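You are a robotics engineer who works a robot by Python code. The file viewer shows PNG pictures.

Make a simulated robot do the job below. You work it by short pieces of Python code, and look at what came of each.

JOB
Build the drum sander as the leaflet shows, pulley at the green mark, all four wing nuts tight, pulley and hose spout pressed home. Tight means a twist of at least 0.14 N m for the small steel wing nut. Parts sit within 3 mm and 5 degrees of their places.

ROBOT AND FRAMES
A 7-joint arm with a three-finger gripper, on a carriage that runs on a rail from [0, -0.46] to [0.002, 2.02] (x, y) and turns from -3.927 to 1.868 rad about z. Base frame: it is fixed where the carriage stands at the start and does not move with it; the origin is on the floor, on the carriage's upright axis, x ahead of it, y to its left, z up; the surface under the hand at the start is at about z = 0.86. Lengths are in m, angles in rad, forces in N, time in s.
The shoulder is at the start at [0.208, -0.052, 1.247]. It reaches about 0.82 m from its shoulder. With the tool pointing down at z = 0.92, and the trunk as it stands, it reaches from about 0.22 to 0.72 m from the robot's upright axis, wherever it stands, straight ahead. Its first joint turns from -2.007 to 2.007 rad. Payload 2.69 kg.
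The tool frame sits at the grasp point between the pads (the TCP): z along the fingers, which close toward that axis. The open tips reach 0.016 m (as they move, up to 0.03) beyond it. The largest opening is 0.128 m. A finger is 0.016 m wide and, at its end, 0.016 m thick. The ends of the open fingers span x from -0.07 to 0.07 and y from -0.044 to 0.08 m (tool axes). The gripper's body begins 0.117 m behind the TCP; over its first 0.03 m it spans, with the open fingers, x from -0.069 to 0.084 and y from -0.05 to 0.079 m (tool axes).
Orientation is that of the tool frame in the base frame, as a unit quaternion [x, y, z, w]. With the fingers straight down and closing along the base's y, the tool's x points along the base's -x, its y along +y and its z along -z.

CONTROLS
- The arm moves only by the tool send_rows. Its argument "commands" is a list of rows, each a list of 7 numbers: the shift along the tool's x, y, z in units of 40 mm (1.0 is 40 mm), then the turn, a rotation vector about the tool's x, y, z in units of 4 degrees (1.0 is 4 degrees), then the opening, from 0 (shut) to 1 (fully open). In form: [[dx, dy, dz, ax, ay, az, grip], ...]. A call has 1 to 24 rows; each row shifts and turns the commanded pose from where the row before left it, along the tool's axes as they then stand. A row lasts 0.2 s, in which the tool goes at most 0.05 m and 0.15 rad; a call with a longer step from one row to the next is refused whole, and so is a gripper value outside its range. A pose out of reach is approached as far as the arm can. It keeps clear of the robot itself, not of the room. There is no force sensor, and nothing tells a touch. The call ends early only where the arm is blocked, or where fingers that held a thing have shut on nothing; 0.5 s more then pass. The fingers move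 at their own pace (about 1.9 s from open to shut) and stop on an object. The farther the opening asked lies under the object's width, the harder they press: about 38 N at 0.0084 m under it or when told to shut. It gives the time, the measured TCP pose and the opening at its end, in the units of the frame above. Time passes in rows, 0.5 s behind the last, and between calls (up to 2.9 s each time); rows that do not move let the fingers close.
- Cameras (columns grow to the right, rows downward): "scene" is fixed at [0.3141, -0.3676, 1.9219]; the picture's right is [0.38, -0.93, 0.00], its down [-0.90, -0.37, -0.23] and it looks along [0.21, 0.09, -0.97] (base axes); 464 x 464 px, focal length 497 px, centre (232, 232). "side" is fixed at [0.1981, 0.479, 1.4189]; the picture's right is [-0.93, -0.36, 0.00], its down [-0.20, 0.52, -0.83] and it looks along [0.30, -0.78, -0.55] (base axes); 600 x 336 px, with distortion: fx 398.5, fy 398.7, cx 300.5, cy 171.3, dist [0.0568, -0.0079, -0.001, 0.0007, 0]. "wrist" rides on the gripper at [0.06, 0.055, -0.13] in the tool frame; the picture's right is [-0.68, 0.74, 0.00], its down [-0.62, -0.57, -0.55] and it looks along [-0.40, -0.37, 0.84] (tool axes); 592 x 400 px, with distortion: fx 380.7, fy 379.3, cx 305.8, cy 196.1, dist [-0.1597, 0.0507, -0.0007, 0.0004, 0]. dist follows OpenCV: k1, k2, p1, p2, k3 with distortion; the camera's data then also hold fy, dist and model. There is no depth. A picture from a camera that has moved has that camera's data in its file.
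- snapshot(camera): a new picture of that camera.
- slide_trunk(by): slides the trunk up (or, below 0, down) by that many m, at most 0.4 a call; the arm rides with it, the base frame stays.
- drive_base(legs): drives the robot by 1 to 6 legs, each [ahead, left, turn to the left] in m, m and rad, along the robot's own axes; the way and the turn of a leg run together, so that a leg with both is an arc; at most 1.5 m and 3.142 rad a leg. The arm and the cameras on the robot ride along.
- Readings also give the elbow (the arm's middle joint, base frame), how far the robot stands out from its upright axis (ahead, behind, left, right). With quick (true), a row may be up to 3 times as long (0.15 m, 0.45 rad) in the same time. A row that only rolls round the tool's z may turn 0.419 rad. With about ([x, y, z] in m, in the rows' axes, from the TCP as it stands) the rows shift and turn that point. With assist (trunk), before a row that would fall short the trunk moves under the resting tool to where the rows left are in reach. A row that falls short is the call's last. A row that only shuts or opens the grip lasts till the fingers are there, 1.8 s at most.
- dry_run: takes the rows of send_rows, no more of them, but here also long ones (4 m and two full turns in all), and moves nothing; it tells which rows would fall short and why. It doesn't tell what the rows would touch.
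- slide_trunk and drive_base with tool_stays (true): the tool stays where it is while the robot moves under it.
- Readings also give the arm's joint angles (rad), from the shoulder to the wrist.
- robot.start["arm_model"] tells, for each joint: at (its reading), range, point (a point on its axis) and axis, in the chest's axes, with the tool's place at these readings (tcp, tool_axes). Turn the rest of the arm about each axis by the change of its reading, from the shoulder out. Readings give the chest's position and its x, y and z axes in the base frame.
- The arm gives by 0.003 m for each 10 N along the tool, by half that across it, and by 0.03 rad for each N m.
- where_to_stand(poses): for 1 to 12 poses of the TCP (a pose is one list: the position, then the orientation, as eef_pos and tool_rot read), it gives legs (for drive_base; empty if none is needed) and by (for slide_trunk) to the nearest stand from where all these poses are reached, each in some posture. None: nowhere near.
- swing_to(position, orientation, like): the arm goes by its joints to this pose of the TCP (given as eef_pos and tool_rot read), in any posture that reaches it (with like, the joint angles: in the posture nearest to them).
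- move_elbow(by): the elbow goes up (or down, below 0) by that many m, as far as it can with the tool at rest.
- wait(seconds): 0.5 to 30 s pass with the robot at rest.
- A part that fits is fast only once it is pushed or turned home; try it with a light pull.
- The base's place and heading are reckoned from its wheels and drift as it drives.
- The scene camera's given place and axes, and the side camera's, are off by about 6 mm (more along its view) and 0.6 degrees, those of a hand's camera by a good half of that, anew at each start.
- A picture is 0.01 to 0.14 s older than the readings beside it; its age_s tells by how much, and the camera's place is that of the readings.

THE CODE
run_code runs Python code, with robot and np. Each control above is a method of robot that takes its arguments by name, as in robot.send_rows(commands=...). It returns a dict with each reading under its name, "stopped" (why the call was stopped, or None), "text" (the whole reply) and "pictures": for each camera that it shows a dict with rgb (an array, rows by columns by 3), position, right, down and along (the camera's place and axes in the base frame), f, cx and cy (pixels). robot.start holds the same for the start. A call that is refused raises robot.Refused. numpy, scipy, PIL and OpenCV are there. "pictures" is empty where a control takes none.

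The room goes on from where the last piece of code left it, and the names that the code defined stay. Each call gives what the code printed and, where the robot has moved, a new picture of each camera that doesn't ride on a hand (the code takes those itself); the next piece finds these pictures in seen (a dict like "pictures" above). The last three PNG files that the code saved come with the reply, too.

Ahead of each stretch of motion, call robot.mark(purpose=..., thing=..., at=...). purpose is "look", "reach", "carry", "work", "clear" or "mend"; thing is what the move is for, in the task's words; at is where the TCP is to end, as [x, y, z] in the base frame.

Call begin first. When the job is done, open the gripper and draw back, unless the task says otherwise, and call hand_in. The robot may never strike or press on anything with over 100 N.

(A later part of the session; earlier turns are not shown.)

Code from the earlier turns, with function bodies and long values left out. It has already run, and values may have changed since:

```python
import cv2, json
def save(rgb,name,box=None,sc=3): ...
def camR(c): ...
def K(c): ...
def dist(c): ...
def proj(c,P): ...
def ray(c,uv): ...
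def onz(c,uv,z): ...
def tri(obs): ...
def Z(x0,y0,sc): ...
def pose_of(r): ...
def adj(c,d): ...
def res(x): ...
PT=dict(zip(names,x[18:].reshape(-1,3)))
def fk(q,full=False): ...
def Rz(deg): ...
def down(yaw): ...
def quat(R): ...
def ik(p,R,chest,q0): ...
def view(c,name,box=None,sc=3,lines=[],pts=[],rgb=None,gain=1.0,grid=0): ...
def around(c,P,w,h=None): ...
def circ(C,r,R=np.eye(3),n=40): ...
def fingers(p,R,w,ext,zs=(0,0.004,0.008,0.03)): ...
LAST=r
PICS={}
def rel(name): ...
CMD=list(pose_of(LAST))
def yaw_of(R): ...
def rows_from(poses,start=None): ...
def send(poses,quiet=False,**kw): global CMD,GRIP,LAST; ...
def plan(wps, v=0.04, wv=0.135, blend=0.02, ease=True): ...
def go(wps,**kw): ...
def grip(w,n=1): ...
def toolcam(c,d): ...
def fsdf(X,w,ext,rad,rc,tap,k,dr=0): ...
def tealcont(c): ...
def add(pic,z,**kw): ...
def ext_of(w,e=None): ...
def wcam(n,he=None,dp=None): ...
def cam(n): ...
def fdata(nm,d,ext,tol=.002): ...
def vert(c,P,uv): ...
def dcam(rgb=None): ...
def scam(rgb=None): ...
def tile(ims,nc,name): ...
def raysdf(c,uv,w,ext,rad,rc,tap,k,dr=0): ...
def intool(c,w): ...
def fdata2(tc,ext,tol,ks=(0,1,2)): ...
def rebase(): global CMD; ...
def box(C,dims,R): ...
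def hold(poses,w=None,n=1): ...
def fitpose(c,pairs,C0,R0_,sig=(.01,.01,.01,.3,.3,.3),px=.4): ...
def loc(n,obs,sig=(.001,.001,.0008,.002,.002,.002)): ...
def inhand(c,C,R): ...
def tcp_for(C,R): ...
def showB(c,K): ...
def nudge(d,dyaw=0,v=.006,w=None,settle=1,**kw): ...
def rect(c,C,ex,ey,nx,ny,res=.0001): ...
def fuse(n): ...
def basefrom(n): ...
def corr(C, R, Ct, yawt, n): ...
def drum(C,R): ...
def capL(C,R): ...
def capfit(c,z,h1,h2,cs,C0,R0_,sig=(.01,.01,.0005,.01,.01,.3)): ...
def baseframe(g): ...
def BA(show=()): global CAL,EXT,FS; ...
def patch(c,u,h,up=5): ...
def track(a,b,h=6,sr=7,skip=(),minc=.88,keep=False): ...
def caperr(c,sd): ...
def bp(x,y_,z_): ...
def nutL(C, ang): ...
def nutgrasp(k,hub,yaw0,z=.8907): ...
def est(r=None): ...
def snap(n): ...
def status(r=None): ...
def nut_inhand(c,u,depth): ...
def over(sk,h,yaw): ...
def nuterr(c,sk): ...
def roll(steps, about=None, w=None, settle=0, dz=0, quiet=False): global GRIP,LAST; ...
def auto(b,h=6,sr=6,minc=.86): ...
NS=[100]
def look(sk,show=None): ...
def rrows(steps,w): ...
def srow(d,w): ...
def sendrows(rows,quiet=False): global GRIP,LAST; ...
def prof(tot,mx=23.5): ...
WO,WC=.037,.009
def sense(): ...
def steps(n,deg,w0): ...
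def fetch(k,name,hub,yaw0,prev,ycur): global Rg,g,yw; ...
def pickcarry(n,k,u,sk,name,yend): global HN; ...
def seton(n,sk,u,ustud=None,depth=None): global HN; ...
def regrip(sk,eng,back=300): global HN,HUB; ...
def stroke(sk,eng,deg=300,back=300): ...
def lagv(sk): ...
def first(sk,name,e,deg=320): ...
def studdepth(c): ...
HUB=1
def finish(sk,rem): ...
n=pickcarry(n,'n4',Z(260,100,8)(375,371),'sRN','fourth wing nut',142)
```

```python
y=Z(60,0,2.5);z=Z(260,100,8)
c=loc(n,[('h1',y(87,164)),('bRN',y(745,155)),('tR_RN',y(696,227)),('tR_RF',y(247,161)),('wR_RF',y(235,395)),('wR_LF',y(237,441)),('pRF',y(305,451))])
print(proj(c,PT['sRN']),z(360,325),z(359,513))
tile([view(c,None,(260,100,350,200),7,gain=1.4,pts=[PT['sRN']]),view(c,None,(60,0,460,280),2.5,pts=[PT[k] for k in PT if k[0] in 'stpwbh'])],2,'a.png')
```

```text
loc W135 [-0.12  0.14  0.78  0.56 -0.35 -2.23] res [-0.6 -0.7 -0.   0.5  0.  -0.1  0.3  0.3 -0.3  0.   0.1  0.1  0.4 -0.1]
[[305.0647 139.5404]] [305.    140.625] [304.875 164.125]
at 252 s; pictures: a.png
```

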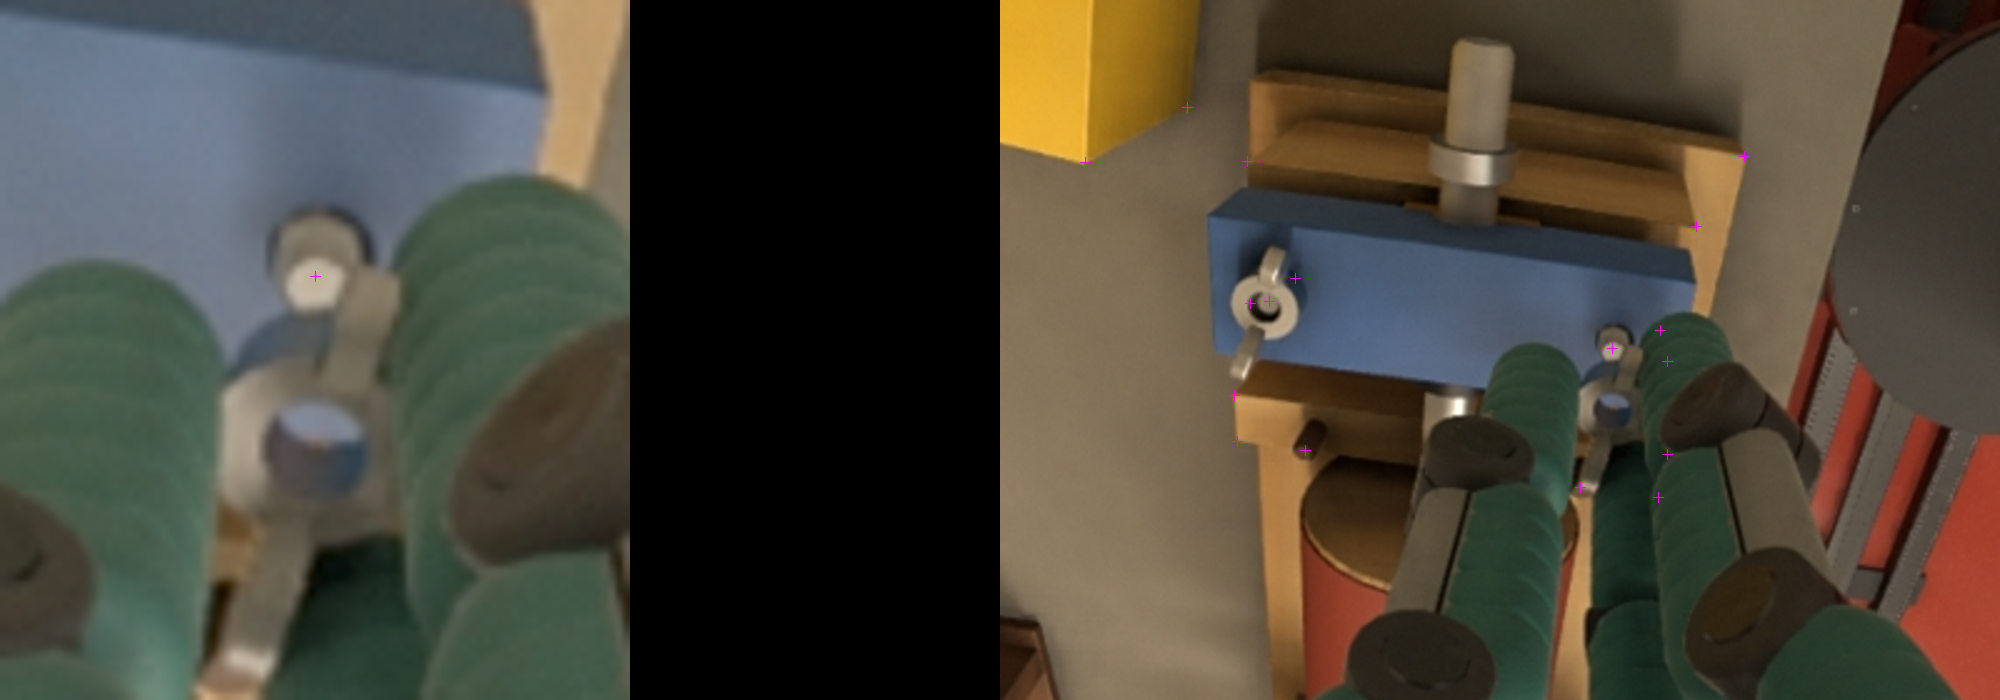

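```python
robot.mark(purpose='carry',thing='fourth wing nut',at=[0.4545,-0.4405,0.9862])
c0,e=seton(n,'sRN',z(359,513),z(360,325),.0235)
print(e)
first('sRN','fourth wing nut',e)
```

```text
[ 0.001  -0.0006  0.0235]
nut vs stud tip mm [ 0.06 -0.61 18.91]
t 252.8 p [ 0.4545 -0.4395  0.9886] yaw 141.83 w 0.0151 | d mm [ 0.3  0.5 -1.2] mrad [-0.  -1.8 -3.1] | q7 -2.618 
tracked 6
loc W136 [-0.15 -0.24  1.22 -0.25  0.31 -2.83] res [ 0.6 -0.2 -0.   1.1 -1.   0.4  0.3  0.1 -0.3 -1.   0.2 -0.1]
nut vs stud tip mm [0.11 0.27 1.52]
t 253.7 p [ 0.4551 -0.4392  0.9872] yaw 141.76 w 0.0151 | d mm [0.8 0.7 1.4] mrad [ 1.5 -4.5 -4.2] | q7 -2.621 
tracked 6
loc W137 [-0.91  0.01  0.27 -0.35  0.76 -1.76] res [ 0.6 -0.4 -0.   0.9 -1.2  0.7  0.3 -0.  -0.2 -1.   0.3 -0.1]
nut vs stud tip mm [ 0.01  0.85 -0.79]
[-0.0756  0.7365  1.7047]
[ 0.0115  0.8507 -0.7928]
t 257.1 p [ 0.4539 -0.4398  0.9865] yaw -178.18 w 0.0151 | d mm [-0.5  0.9  0.7] mrad [ 3.4 -1.5 -3.1] | q7 2.644 
auto 2 median px 0.13 [-0.4 -0.3  0.2  0.6  0.3 15.8]
nut vs stud tip mm [-0.9   0.85 -1.54]
W138 vs cmd mm [-0.9  0.6  1. ] lag mrad [ 4.1 -1.2 12.7]
t 257.7 p [ 0.454  -0.4403  0.9878] yaw -178.13 w 0.0151 | d mm [-0.5  0.4 -0.7] mrad [ 4.5  0.4 -2.2] | q7 2.642 
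auto 3 median px 0.52 [-0.   0.3  0.2 -1.6 -0.6  0.4]
nut vs stud tip mm [-0.51  0.82 -0.31]
W139 vs cmd mm [-0.5  0.7 -0.6] lag mrad [ 3.  -0.2 -1.8]
rose 1.2362982794943411
at 258 s; pictures: scene, side, a.png
```

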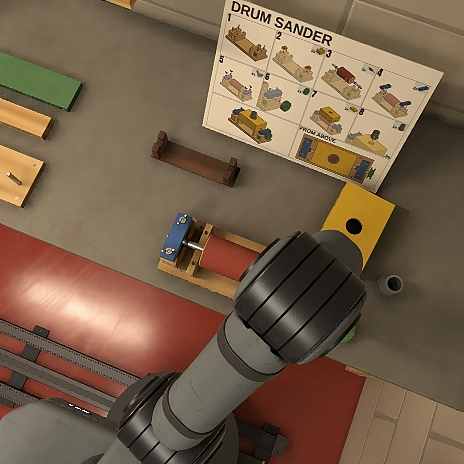

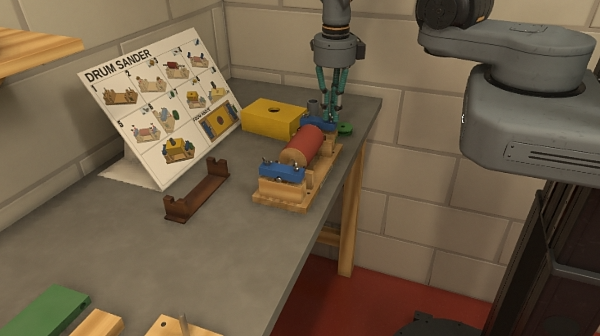

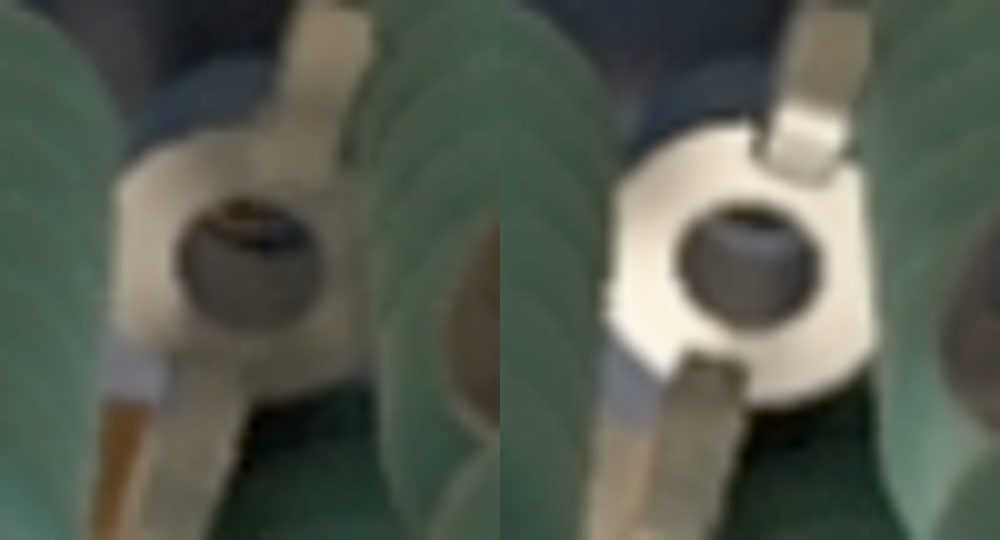

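```python
snap('W140');NS[0]=140
tile([view(cam(k),None,(280,138,330,192),10,gain=1.3) for k in ('W136','W137','W138','W139','W140')],3,'a.png')
tile([view(cam(k),None,(100,0,500,300),2) for k in ('W138','W140')],2,'b.png')
for k in ('W137','W138','W139','W140'): print(k,studdepth(cam(k)))
print(sense())
```

```text
W137 (np.float64(0.8), np.float64(0.004490089905024888), array([ 0.5592, -1.0539]))
W138 (np.float64(4.620000000000011), np.float64(0.03489255247550572), array([ 0.3742, -1.0372]))
W139 (np.float64(4.660000000000011), np.float64(0.03870458752839565), array([ 0.3913, -1.0561]))
W140 (np.float64(4.660000000000011), np.float64(0.038195394691092024), array([ 0.3879, -1.0523]))
(np.float64(-2.221704440744781), 15.100000000000001, array([-0.4705,  0.4009, -0.7187]))
at 258 s; pictures: a.png, b.png
```

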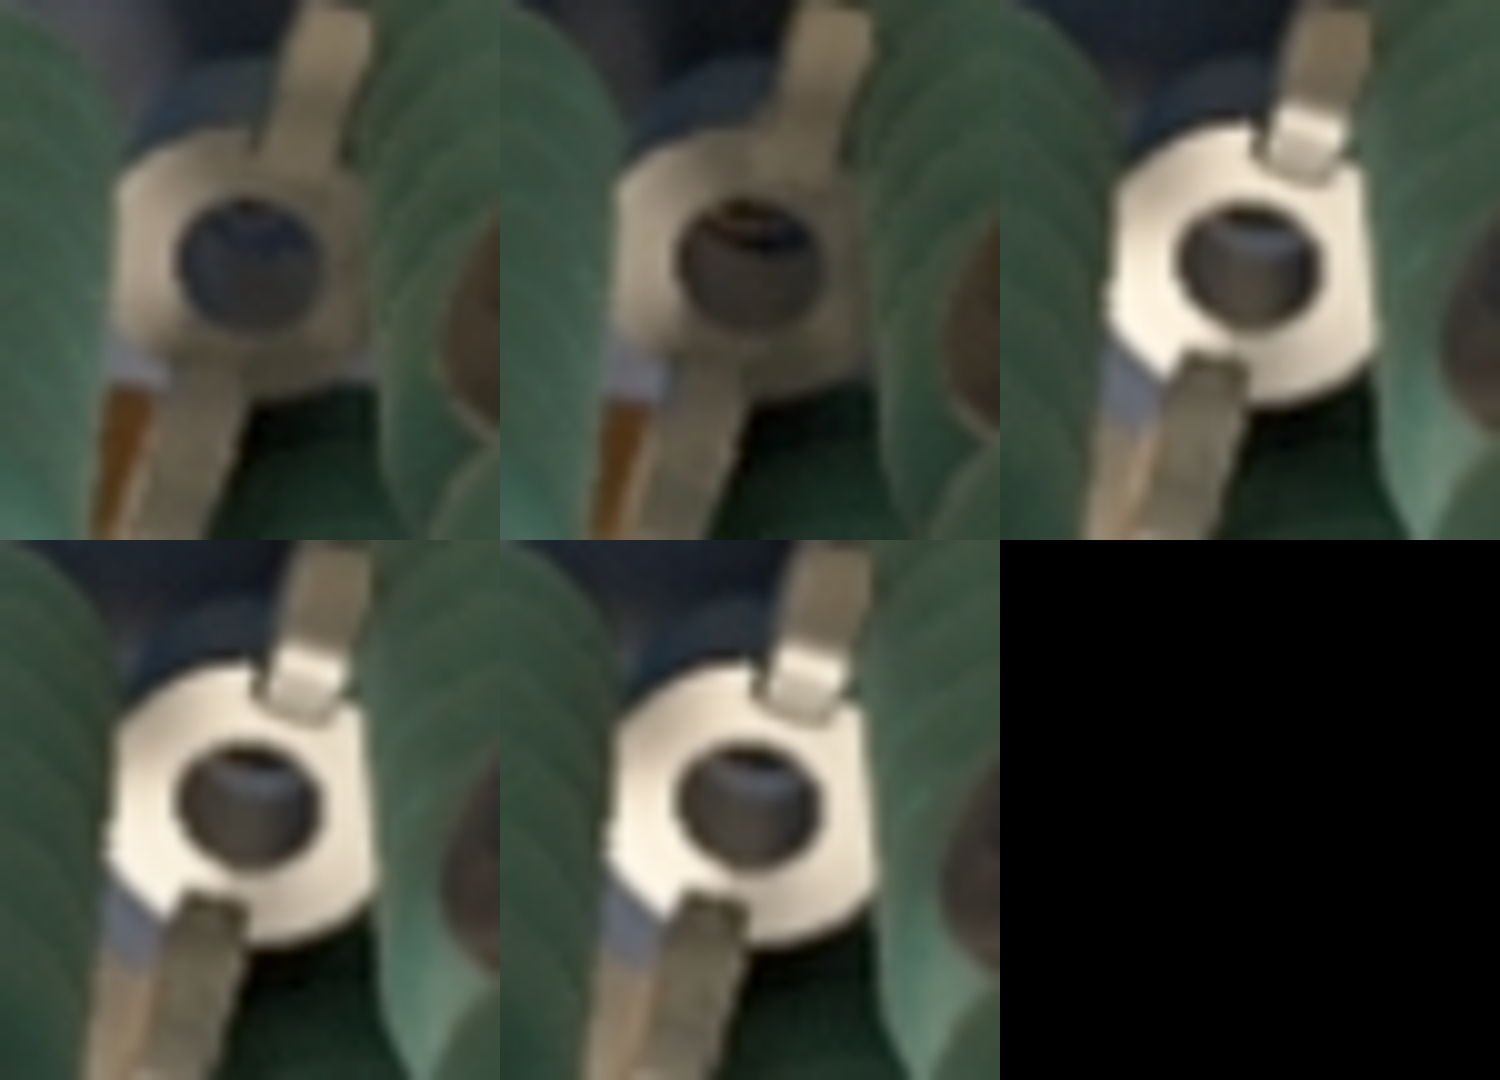

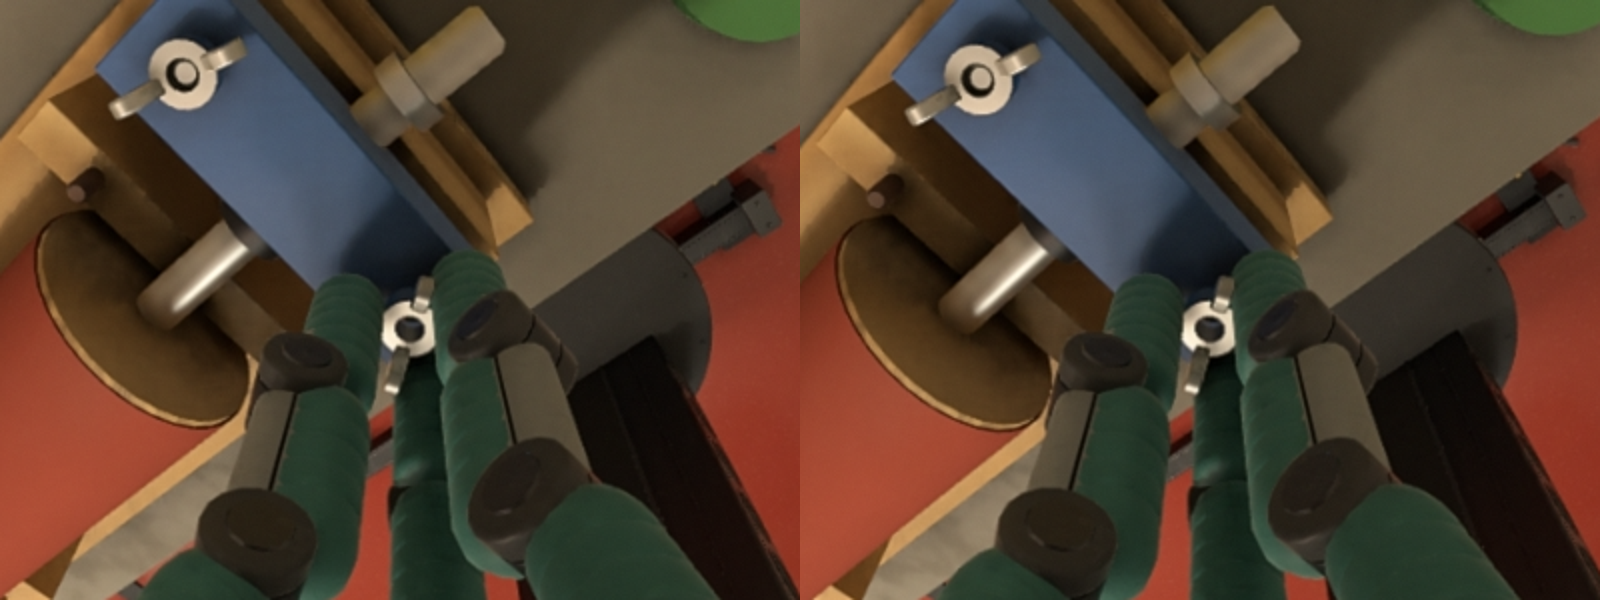

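```python
robot.mark(purpose='work',thing='fourth wing nut',at=list(CMD[0]+[0,0,.0015]))
sendrows(srow([0,0,-.8],WC)*2)
snap('W141');NS[0]=141
print(sense())
a=cv2.cvtColor(cam('W140')['rgb'],cv2.COLOR_RGB2GRAY);b=cv2.cvtColor(cam('W141')['rgb'],cv2.COLOR_RGB2GRAY)
pts=np.array([[188,39],[140,96],[340,15],[365,108],[305,164]],np.float32)
p2,st,er=cv2.calcOpticalFlowPyrLK(a,b,pts,None,winSize=(15,15));print(p2-pts)
c=cam('W140');print('1mm rise would give',proj(c,PT['sRF']-[0,0,.001])-proj(c,PT['sRF']))
tile([view(cam(k),None,(280,138,330,192),10,gain=1.3) for k in ('W140','W141')],3,'a.png')
```

```text
t 258.5 p [ 0.4552 -0.4405  0.99  ] yaw -177.85 w 0.0151 | d mm [ 0.7  0.2 -0.1] mrad [ 4.  -3.3  2.7] | q7 2.637 
(np.float64(2.689974057849728), 15.100000000000001, array([ 0.7002,  0.1614, -0.1478]))
[[ 4.4921  2.7627]
 [ 3.7853  1.3519]
 [ 2.6782  5.6033]
 [ 0.3061  1.9275]
 [-0.006  -0.0032]]
1mm rise would give [[ 0.6771 -0.481 ]]
at 258 s; pictures: scene, side, a.png
```

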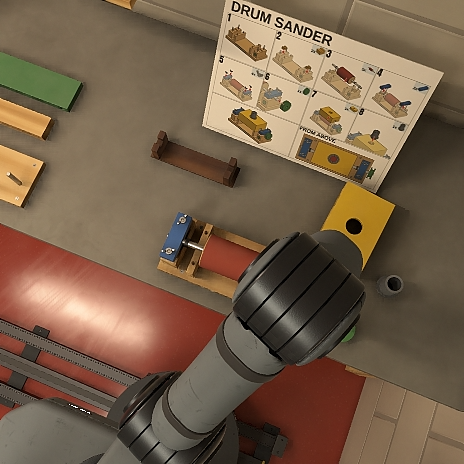

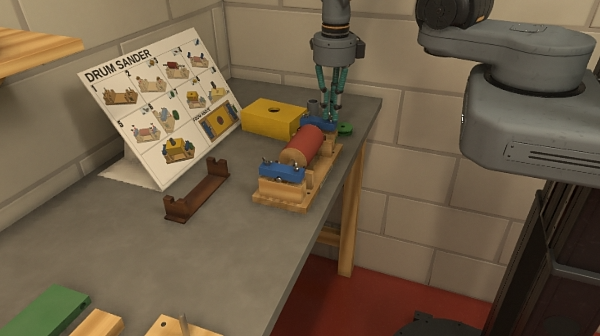

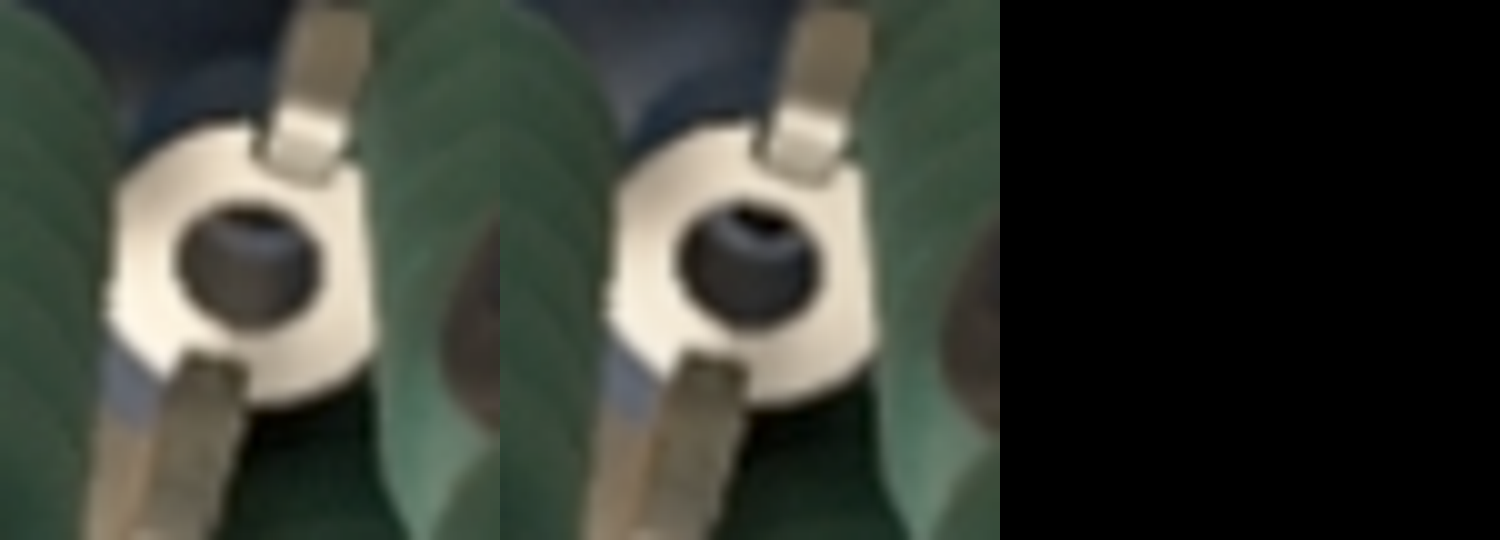

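```python
S=scam(seen['scene']['rgb'])
tile([view(S,None,(155,205,205,265),12),view(cam('W141'),None,(130,0,250,100),7)],2,'a.png')
for k in range(60,142):
    nm='W%d'%k
    if nm in PICS:
        c=cam(nm);print(nm,c['p'].round(4),round(yaw_of(c['R']),1),end=' | ')
        if k%3==0: print()
```

```text
W101 [ 0.4557 -0.1889  0.9879] 65.6 | W102 [ 0.4546 -0.1913  0.9872] -156.4 | 
W103 [ 0.4546 -0.1918  0.9863] -157.2 | W104 [ 0.4554 -0.1916  0.9858] -126.8 | W105 [ 0.4568 -0.1891  0.9865] 173.4 | 
W106 [ 0.455  -0.189   0.9858] -126.7 | W107 [ 0.455  -0.1915  0.9851] -127.1 | W108 [ 0.4544 -0.191   0.9835] 173.3 | 
W109 [ 0.4546 -0.1931  0.9827] -65.9 | W110 [ 0.4822 -0.0541  0.9094] 110.3 | W111 [ 0.5245 -0.1907  1.0098] 178.0 | 
W112 [ 0.5219 -0.19    0.9915] 177.8 | W113 [ 0.522  -0.1896  0.9898] 177.8 | W114 [ 0.5215 -0.191   0.9892] -141.3 | 
W115 [ 0.5218 -0.1909  0.9896] -141.9 | W116 [ 0.5222 -0.1899  0.9856] -141.5 | W117 [ 0.5255 -0.1901  0.9854] -141.7 | 
W118 [ 0.5223 -0.1916  0.9845] -141.3 | W119 [ 0.5223 -0.1897  0.9857] -141.7 | W120 [ 0.5253 -0.1925  0.9835] -141.9 | 
W121 [ 0.5247 -0.1944  0.9839] -152.4 | W122 [ 0.5527 -0.0736  0.9095] 31.1 | W123 [ 0.5229 -0.4406  1.0094] 141.8 | 
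W124 [ 0.5223 -0.4399  0.9911] 141.7 | W125 [ 0.5224 -0.4397  0.989 ] 141.8 | W126 [ 0.5216 -0.4404  0.9874] -176.9 | 
W127 [ 0.5217 -0.4405  0.9876] -177.9 | W128 [ 0.5243 -0.4389  0.9862] -177.2 | W129 [ 0.5246 -0.4419  0.9853] -177.1 | 
W130 [ 0.5219 -0.4409  0.9842] -178.0 | W131 [ 0.5244 -0.44    0.9859] 122.3 | W132 [ 0.5225 -0.4396  0.9854] -102.8 | 
W133 [ 0.5224 -0.4395  0.9852] -108.6 | W134 [0.438  0.0038 0.9106] 3.0 | W135 [ 0.4543 -0.4406  1.0072] 141.6 | 
W136 [ 0.4544 -0.4397  0.9898] 141.7 | W137 [ 0.4542 -0.4392  0.9875] 141.7 | W138 [ 0.4535 -0.44    0.9868] -177.3 | 
W139 [ 0.4539 -0.44    0.988 ] -178.1 | W140 [ 0.454  -0.4403  0.9878] -178.1 | W141 [ 0.4552 -0.4405  0.99  ] -177.8 | 
at 258 s; pictures: a.png
```

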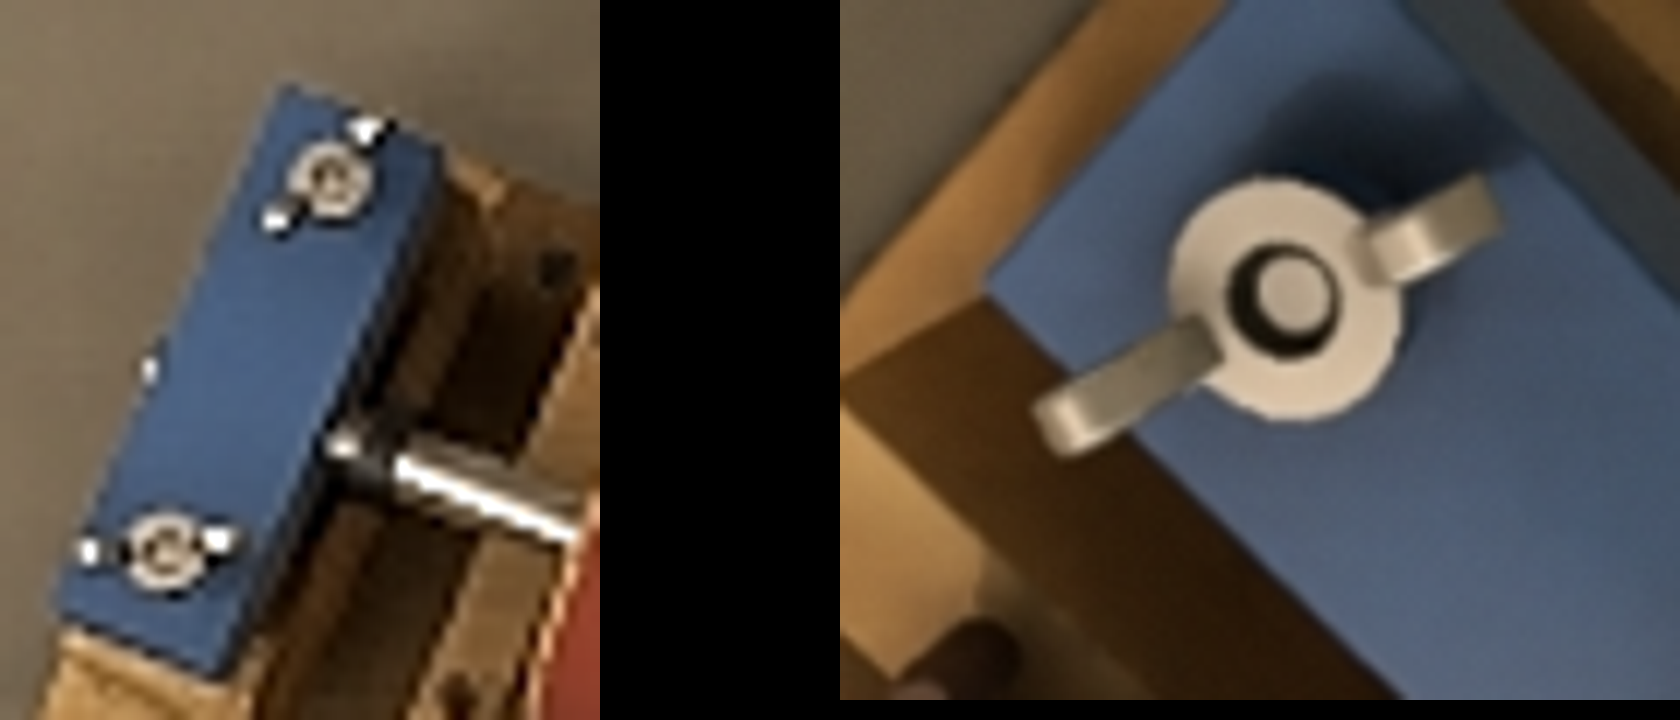

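```python
print(np.array(LAST['joint angles']))
for tot in (20,40,60,90,-340,-360,-380,-400):
    try:
        r=robot.dry_run(commands=rrows(prof(tot),WC));print(tot,r['text'][:400])
    except Exception as ex: print(tot,ex)
```

```text
[ 0.272  0.115  0.562  2.382 -0.033  0.227  2.637]
20 every row is in reach
40 every row is in reach
60 would fall short: row 4 (row 4: joint 2, 7 at its end (1 is at the shoulder); short by 0.001 m and 0.105 rad; another posture of the arm reaches the last pose; with assist the robot looks for a place from which the rows are in reach)
90 would fall short: row 3, 4, 5 (row 3: joint 2, 7 at its end (1 is at the shoulder); short by 0.002 m and 0.07 rad; another posture of the arm reaches the last pose; with assist the robot looks for a place from which the rows are in reach)
-340 every row is in reach
-360 would fall short: row 16, 17 (row 16: joint 7 at its end (1 is at the shoulder); short by 0.001 m and 0.122 rad; another posture of the arm reaches the last pose; with assist the robot looks for a place from which the rows are in reach)
-380 would fall short: row 16, 17, 18 (row 16: joint 7 at its end (1 is at the shoulder); short by 0.0 m and 0.105 rad; another posture of the arm reaches the last pose; with assist the robot looks for a place from which the rows are in reach)
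-400 would fall short: row 17, 18, 19 (row 17: joint 7 at its end (1 is at the shoulder); short by 0.001 m and 0.436 rad; another posture of the arm reaches the last pose; with assist the robot looks for a place from which the rows are in reach)
at 258 s; pictures: scene, side
```

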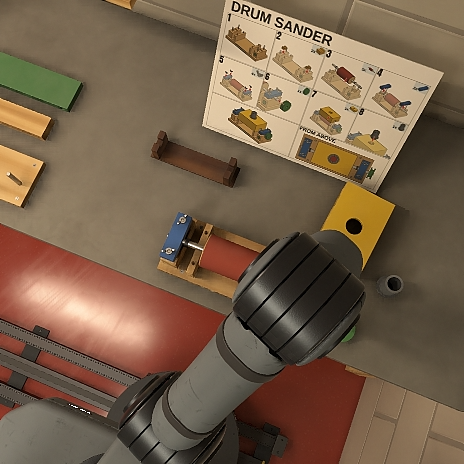

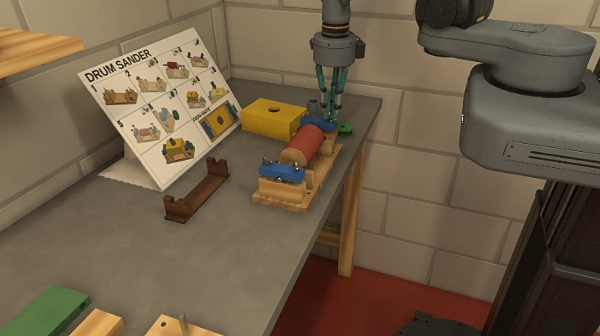

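```python
tile([view(cam(k),None,(278,130,333,205),7,gain=1.2) for k in ('W111','W113','W115','W123','W125','W127','W135','W136','W137','W140')],5,'a.png')
```

```text
at 258 s; pictures: a.png
```

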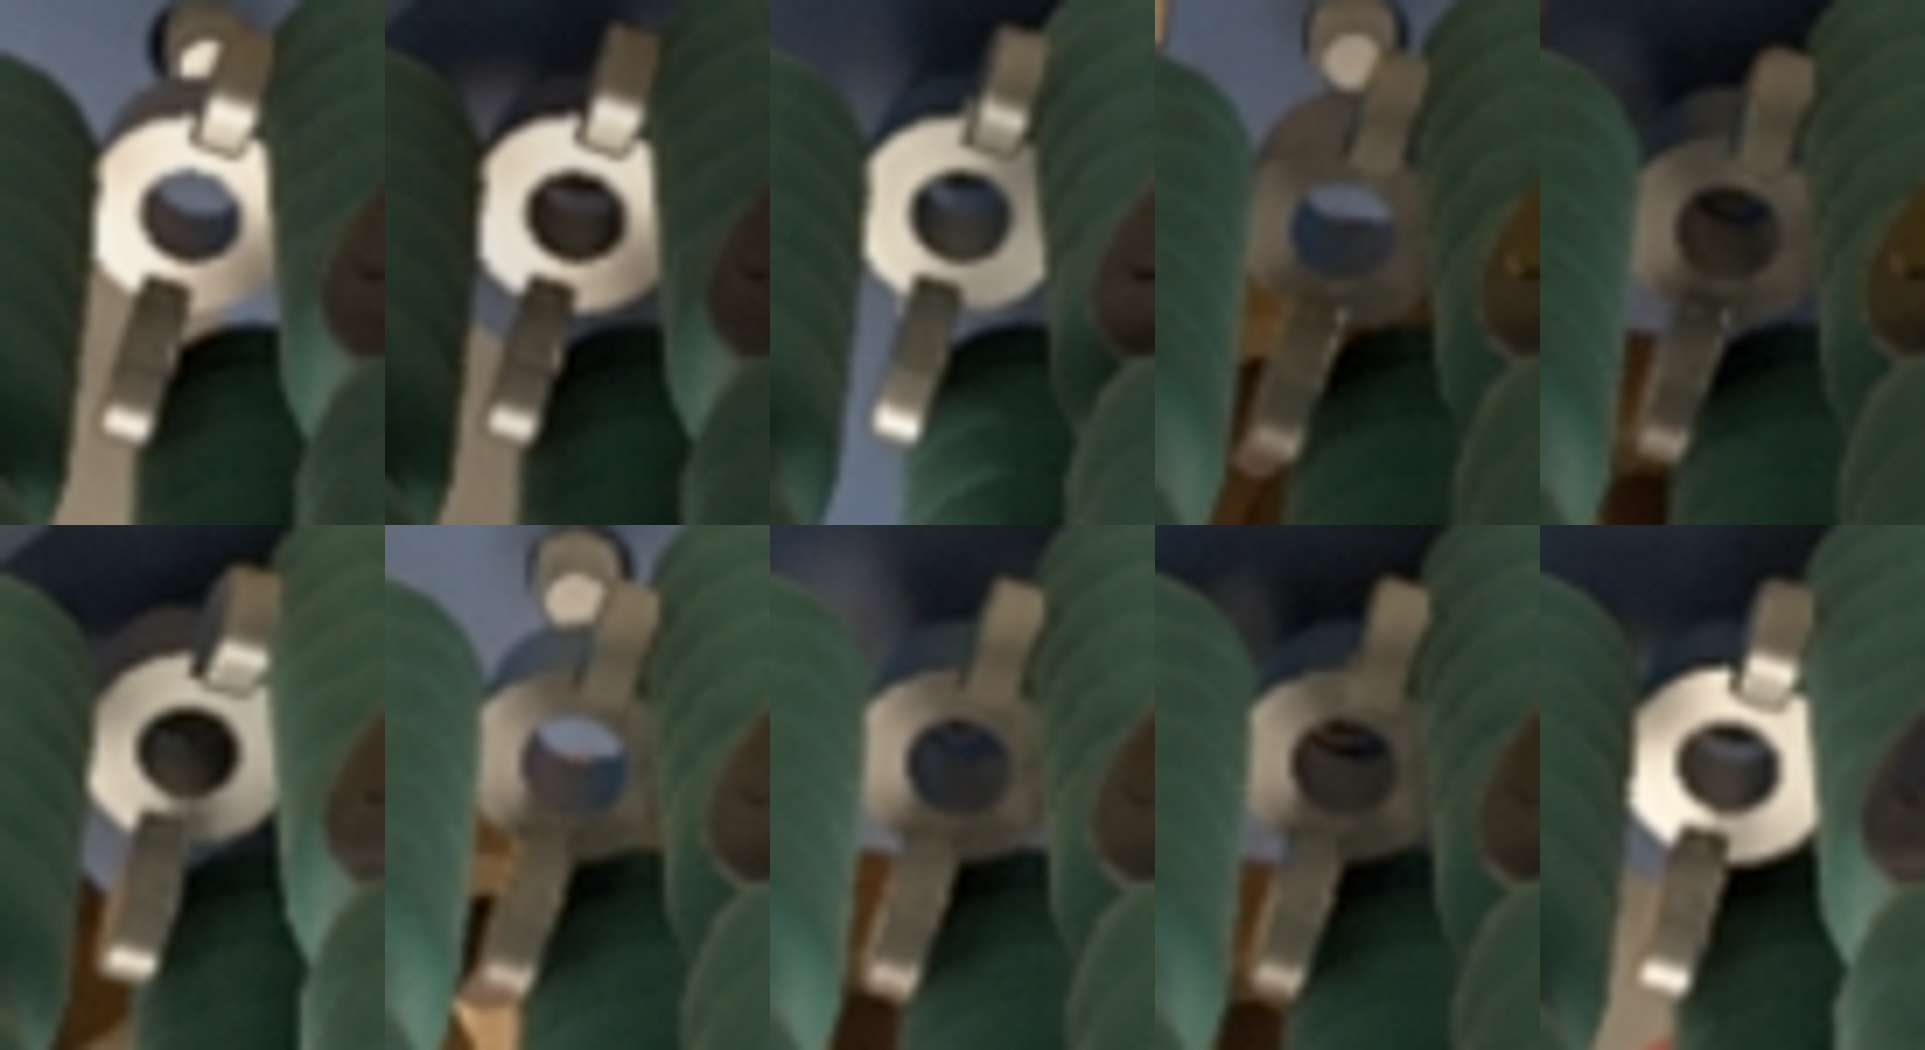

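```python
PT['sRN']=PT['sRN']+[-.0003,.0007,0]
robot.mark(purpose='mend',thing='fourth wing nut',at=[0.4545,-0.440,0.9862])
sendrows(srow([0,0,-3],WC)+rrows(prof(-334)+[0],WC))
NS[0]+=1;m='W%d'%NS[0];snap(m);c=track(n,m);e=nuterr(c,'sRN');basefrom(m)
nudge([-e[0],-e[1],1.0-e[2]],v=.005)
NS[0]+=1;m='W%d'%NS[0];snap(m);c=track(n,m);e=nuterr(c,'sRN');basefrom(m)
print(np.array(LAST['joint angles']))
if np.hypot(e[0],e[1])<1.2:
    nudge([-e[0]*.7,-e[1]*.7,-3.0-e[2]],v=.004)
    NS[0]+=1;m='W%d'%NS[0];snap(m);c0=track(n,m);e=nuterr(c0,'sRN');print((c0['p']-CMD[0])*1e3)
    tile([view(k,None,(278,130,333,205),7,gain=1.4) for k in (c,c0)],5,'a.png')
```

```text
t 262.2 p [ 0.4549 -0.4402  0.9926] yaw 155.84 w 0.0151 | d mm [ 0.6  0.  -0.5] mrad [-1.4  1.3 -2.7] | q7 -2.859 
tracked 6
loc W142 [  0.1   -0.4    0.95   0.58  -0.23 -13.14] res [ 0.3 -0.  -0.7  0.7  0.5  0.3 -0.4 -0.1 -0.2 -0.7  0.3 -0.1]
nut vs stud tip mm [ 0.94 -1.01  5.28]
t 263.0 p [ 0.4551 -0.4384  0.9885] yaw 155.81 w 0.0151 | d mm [ 1.1  1.2 -0.8] mrad [-1.4  0.  -3.4] | q7 -2.848 
tracked 6
loc W143 [-1.06 -0.55  1.07  0.22 -0.29 -3.09] res [ 0.3 -0.1 -0.6  0.5  0.7  0.2 -0.4 -0.2 -0.4 -0.4  0.6  0. ]
nut vs stud tip mm [0.07 0.63 1.28]
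[ 0.93  -0.89   0.625  2.204 -0.094  0.361 -2.848]
t 263.9 p [ 0.4542 -0.4391  0.9865] yaw 155.83 w 0.0151 | d mm [0.2 0.2 1.2] mrad [-1.7 -1.5 -3. ] | q7 -2.845 
tracked 6
loc W144 [-0.52 -0.22  1.25  0.51 -0.86 -2.41] res [ 0.5 -0.1 -0.7  0.6  0.5  0.2 -0.3 -0.1 -0.5 -0.5  0.4  0.2]
nut vs stud tip mm [-0.28  0.2  -0.56]
[-0.3544  0.0148  2.4351]
at 264 s; pictures: scene, side, a.png
```

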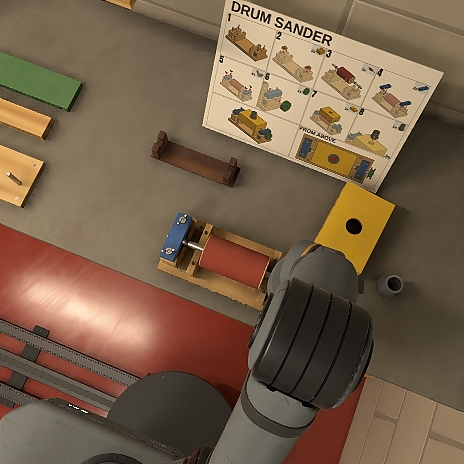

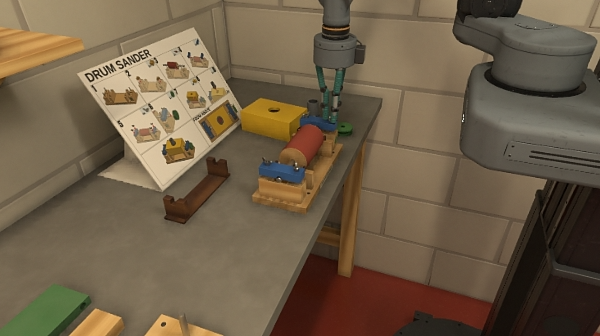

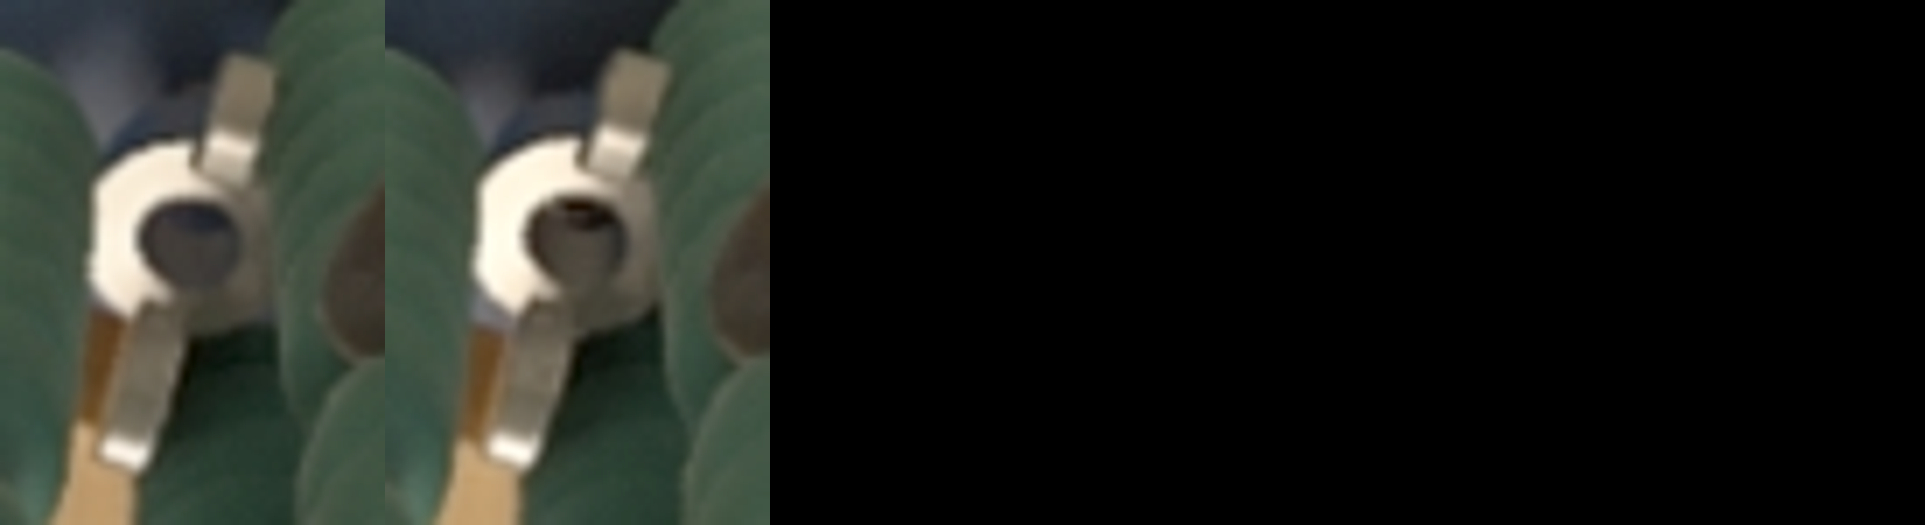

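```python
ok=[]
for tot in (340,355,365,375,385):
    r=robot.dry_run(commands=rrows(prof(tot),WC));print(tot,r['text'][:120])
    if r['text'].startswith('every'): ok.append(tot)
tot=min(max(ok)-5,372)
robot.mark(purpose='work',thing='fourth wing nut',at=list(CMD[0]))
sendrows(rrows(prof(tot)+[0],WC));c1,e1=look('sRN');print(np.array(LAST['joint angles']))
up=(c1['p']-CMD[0])[2]*1e3+2.2
sendrows(srow([0,0,-up/2],WC)*2+rrows([0],WC));c2,e2=look('sRN');print('rose',e2[2]-e1[2])
tile([view(k,None,(278,130,333,205),7,gain=1.4) for k in (c0,c1,c2)],3,'a.png')
```

```text
340 every row is in reach
355 every row is in reach
365 every row is in reach
375 every row is in reach
385 every row is in reach
t 268.1 p [ 0.4548 -0.4383  0.9849] yaw 144.07 w 0.0151 | d mm [ 0.8  0.9 -0.4] mrad [ 2.8 -3.   1.3] | q7 3.005 
auto 7 median px 0.22 [-1.  -0.2  0.4  0.7  0.6 10.3]
nut vs stud tip mm [-0.13  0.99 -3.09]
W145 vs cmd mm [-0.2  0.7 -0.1] lag mrad [ 3.5 -2.4 11.6]
[-0.321  0.977  0.649  2.164 -0.084  0.379  3.005]
t 268.8 p [ 0.454  -0.4378  0.9847] yaw 144.04 w 0.0151 | d mm [ 0.   1.3 -2.7] mrad [ 2.1 -1.1  0.7] | q7 3.009 
auto 8 median px 0.10 [ 0.1 -0.7  0.5 -1.1  0.2 -0.4]
nut vs stud tip mm [ 0.19  0.93 -3.07]
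W146 vs cmd mm [ 0.1  0.7 -2.2] lag mrad [ 1.  -0.9  0.3]
rose 0.021887561170053083
at 269 s; pictures: scene, side, a.png
```

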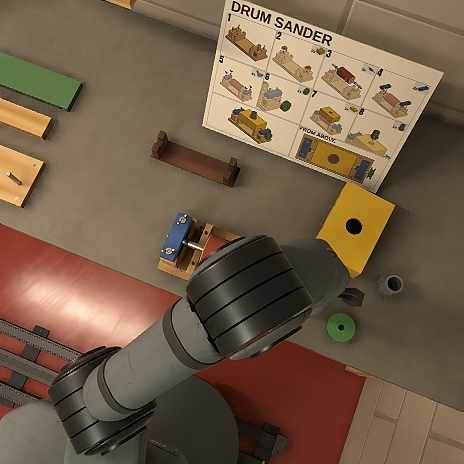

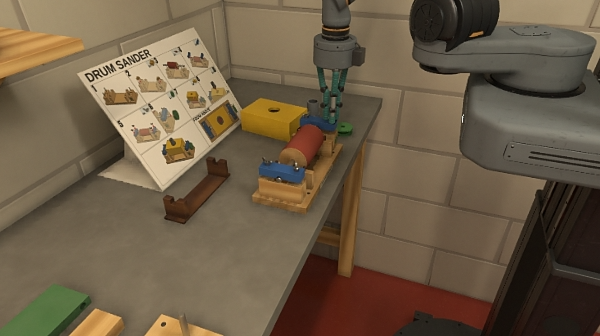

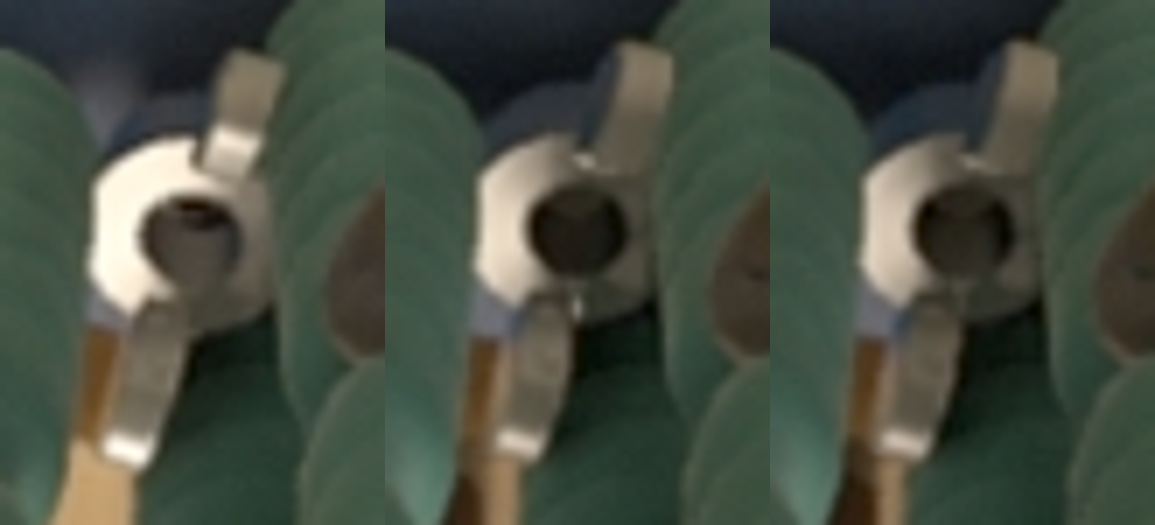

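```python
print(studdepth(c2))
HUB=1
robot.mark(purpose='work',thing='fourth wing nut',at=[0.4545,-0.440,0.985])
ok=stroke('sRN',2.2,deg=270);c3,e3=look('sRN');print(ok,studdepth(c3))
tile([view(k,None,(270,130,340,205),8,gain=1.6) for k in (c2,c3)],3,'a.png')
```

```text
(np.float64(5.5800000000000125), np.float64(0.01743724489934304), array([ 0.9222, -0.3657]))
grip 0.0157
t 276.8 p [ 0.4543 -0.4386  0.9849] yaw 174.18 w 0.0157 | d mm [-1.  -0.2 -1.9] mrad [-4.3  4.5  3.2] | q7 2.541 
auto 4 median px 0.48 [-0.4 -0.3 -0.2  0.5  0.4 12.4]
nut vs stud tip mm [-1.47 -0.63 -4.42]
W147 vs cmd mm [-1.4 -0.5 -2.1] lag mrad [-3.8  4.8 15.5]
True (np.float64(4.56000000000001), np.float64(0.10045483883185642), array([0.339, 0.636]))
at 277 s; pictures: scene, side, a.png
```

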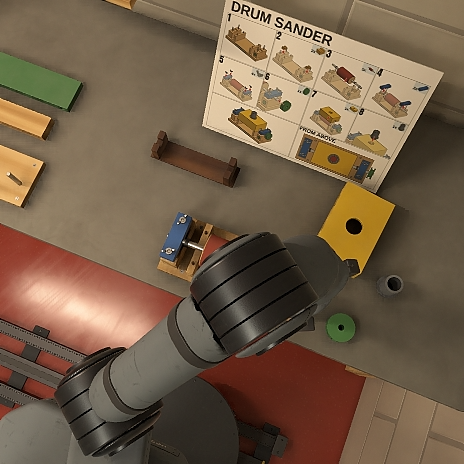

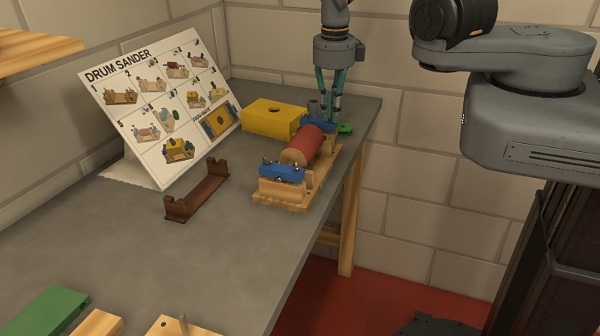

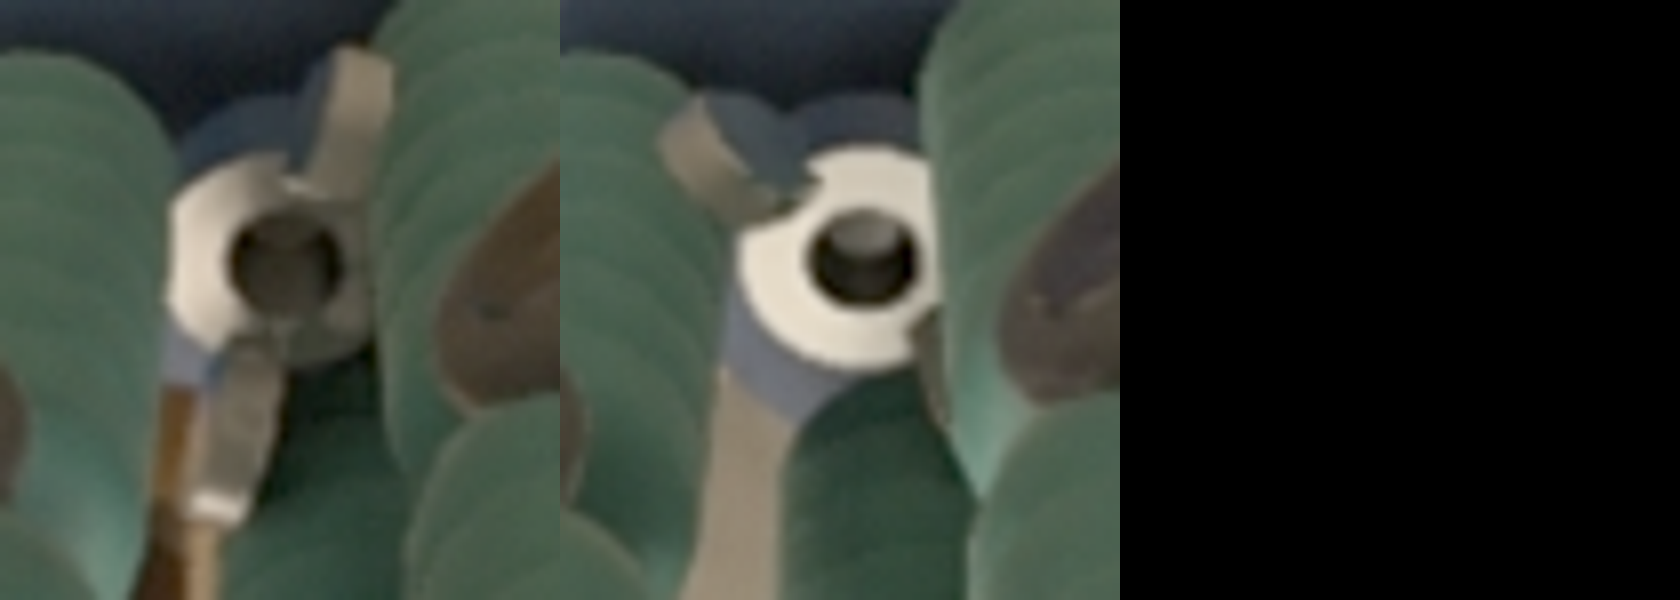

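```python
ok=stroke('sRN',2.9);c4,e4=look('sRN');d4=studdepth(c4);print(ok,d4)
c5=c4
if .0135<LAST['gripper_width']<.017 and d4[0]>3.4 and not LAST['stopped']:
    ok=stroke('sRN',3.6);c5,e5=look('sRN');print(ok,studdepth(c5))
tile([view(k,None,(270,130,340,205),8,gain=1.4) for k in (c4,c5)],3,'a.png')
```

```text
grip 0.0147
t 285.2 p [ 0.456  -0.4414  0.9844] yaw 173.58 w 0.0147 | d mm [-0.1 -1.2 -1.7] mrad [-1.9  3.9 -7.3] | q7 2.532 
auto 1 median px 0.24 [ 0.  -1.7 -0.1 -0.9 -0.1  0.6]
nut vs stud tip mm [-0.11 -2.99 -4.78]
W148 vs cmd mm [-0.  -2.9 -1.8] lag mrad [-2.8  3.8 -6.7]
True (np.float64(3.580000000000007), np.float64(0.1843926255390078), array([-1.4324, -2.9545]))
grip 0.0152
t 293.8 p [ 0.4539 -0.44    0.9836] yaw 174.12 w 0.0152 | d mm [-0.1 -0.  -1.8] mrad [ 2.  -2.8  2. ] | q7 2.499 
auto 4 median px 0.15 [-0.2 -0.2  0.1 -0.1  1.2 -1.5]
nut vs stud tip mm [-0.27 -0.21 -5.4 ]
W149 vs cmd mm [-0.3 -0.3 -1.7] lag mrad [ 1.8 -1.6  0.6]
True (np.float64(2.840000000000005), np.float64(0.3132233283755342), array([ 0.9199, -0.6583]))
at 294 s; pictures: scene, side, a.png
```

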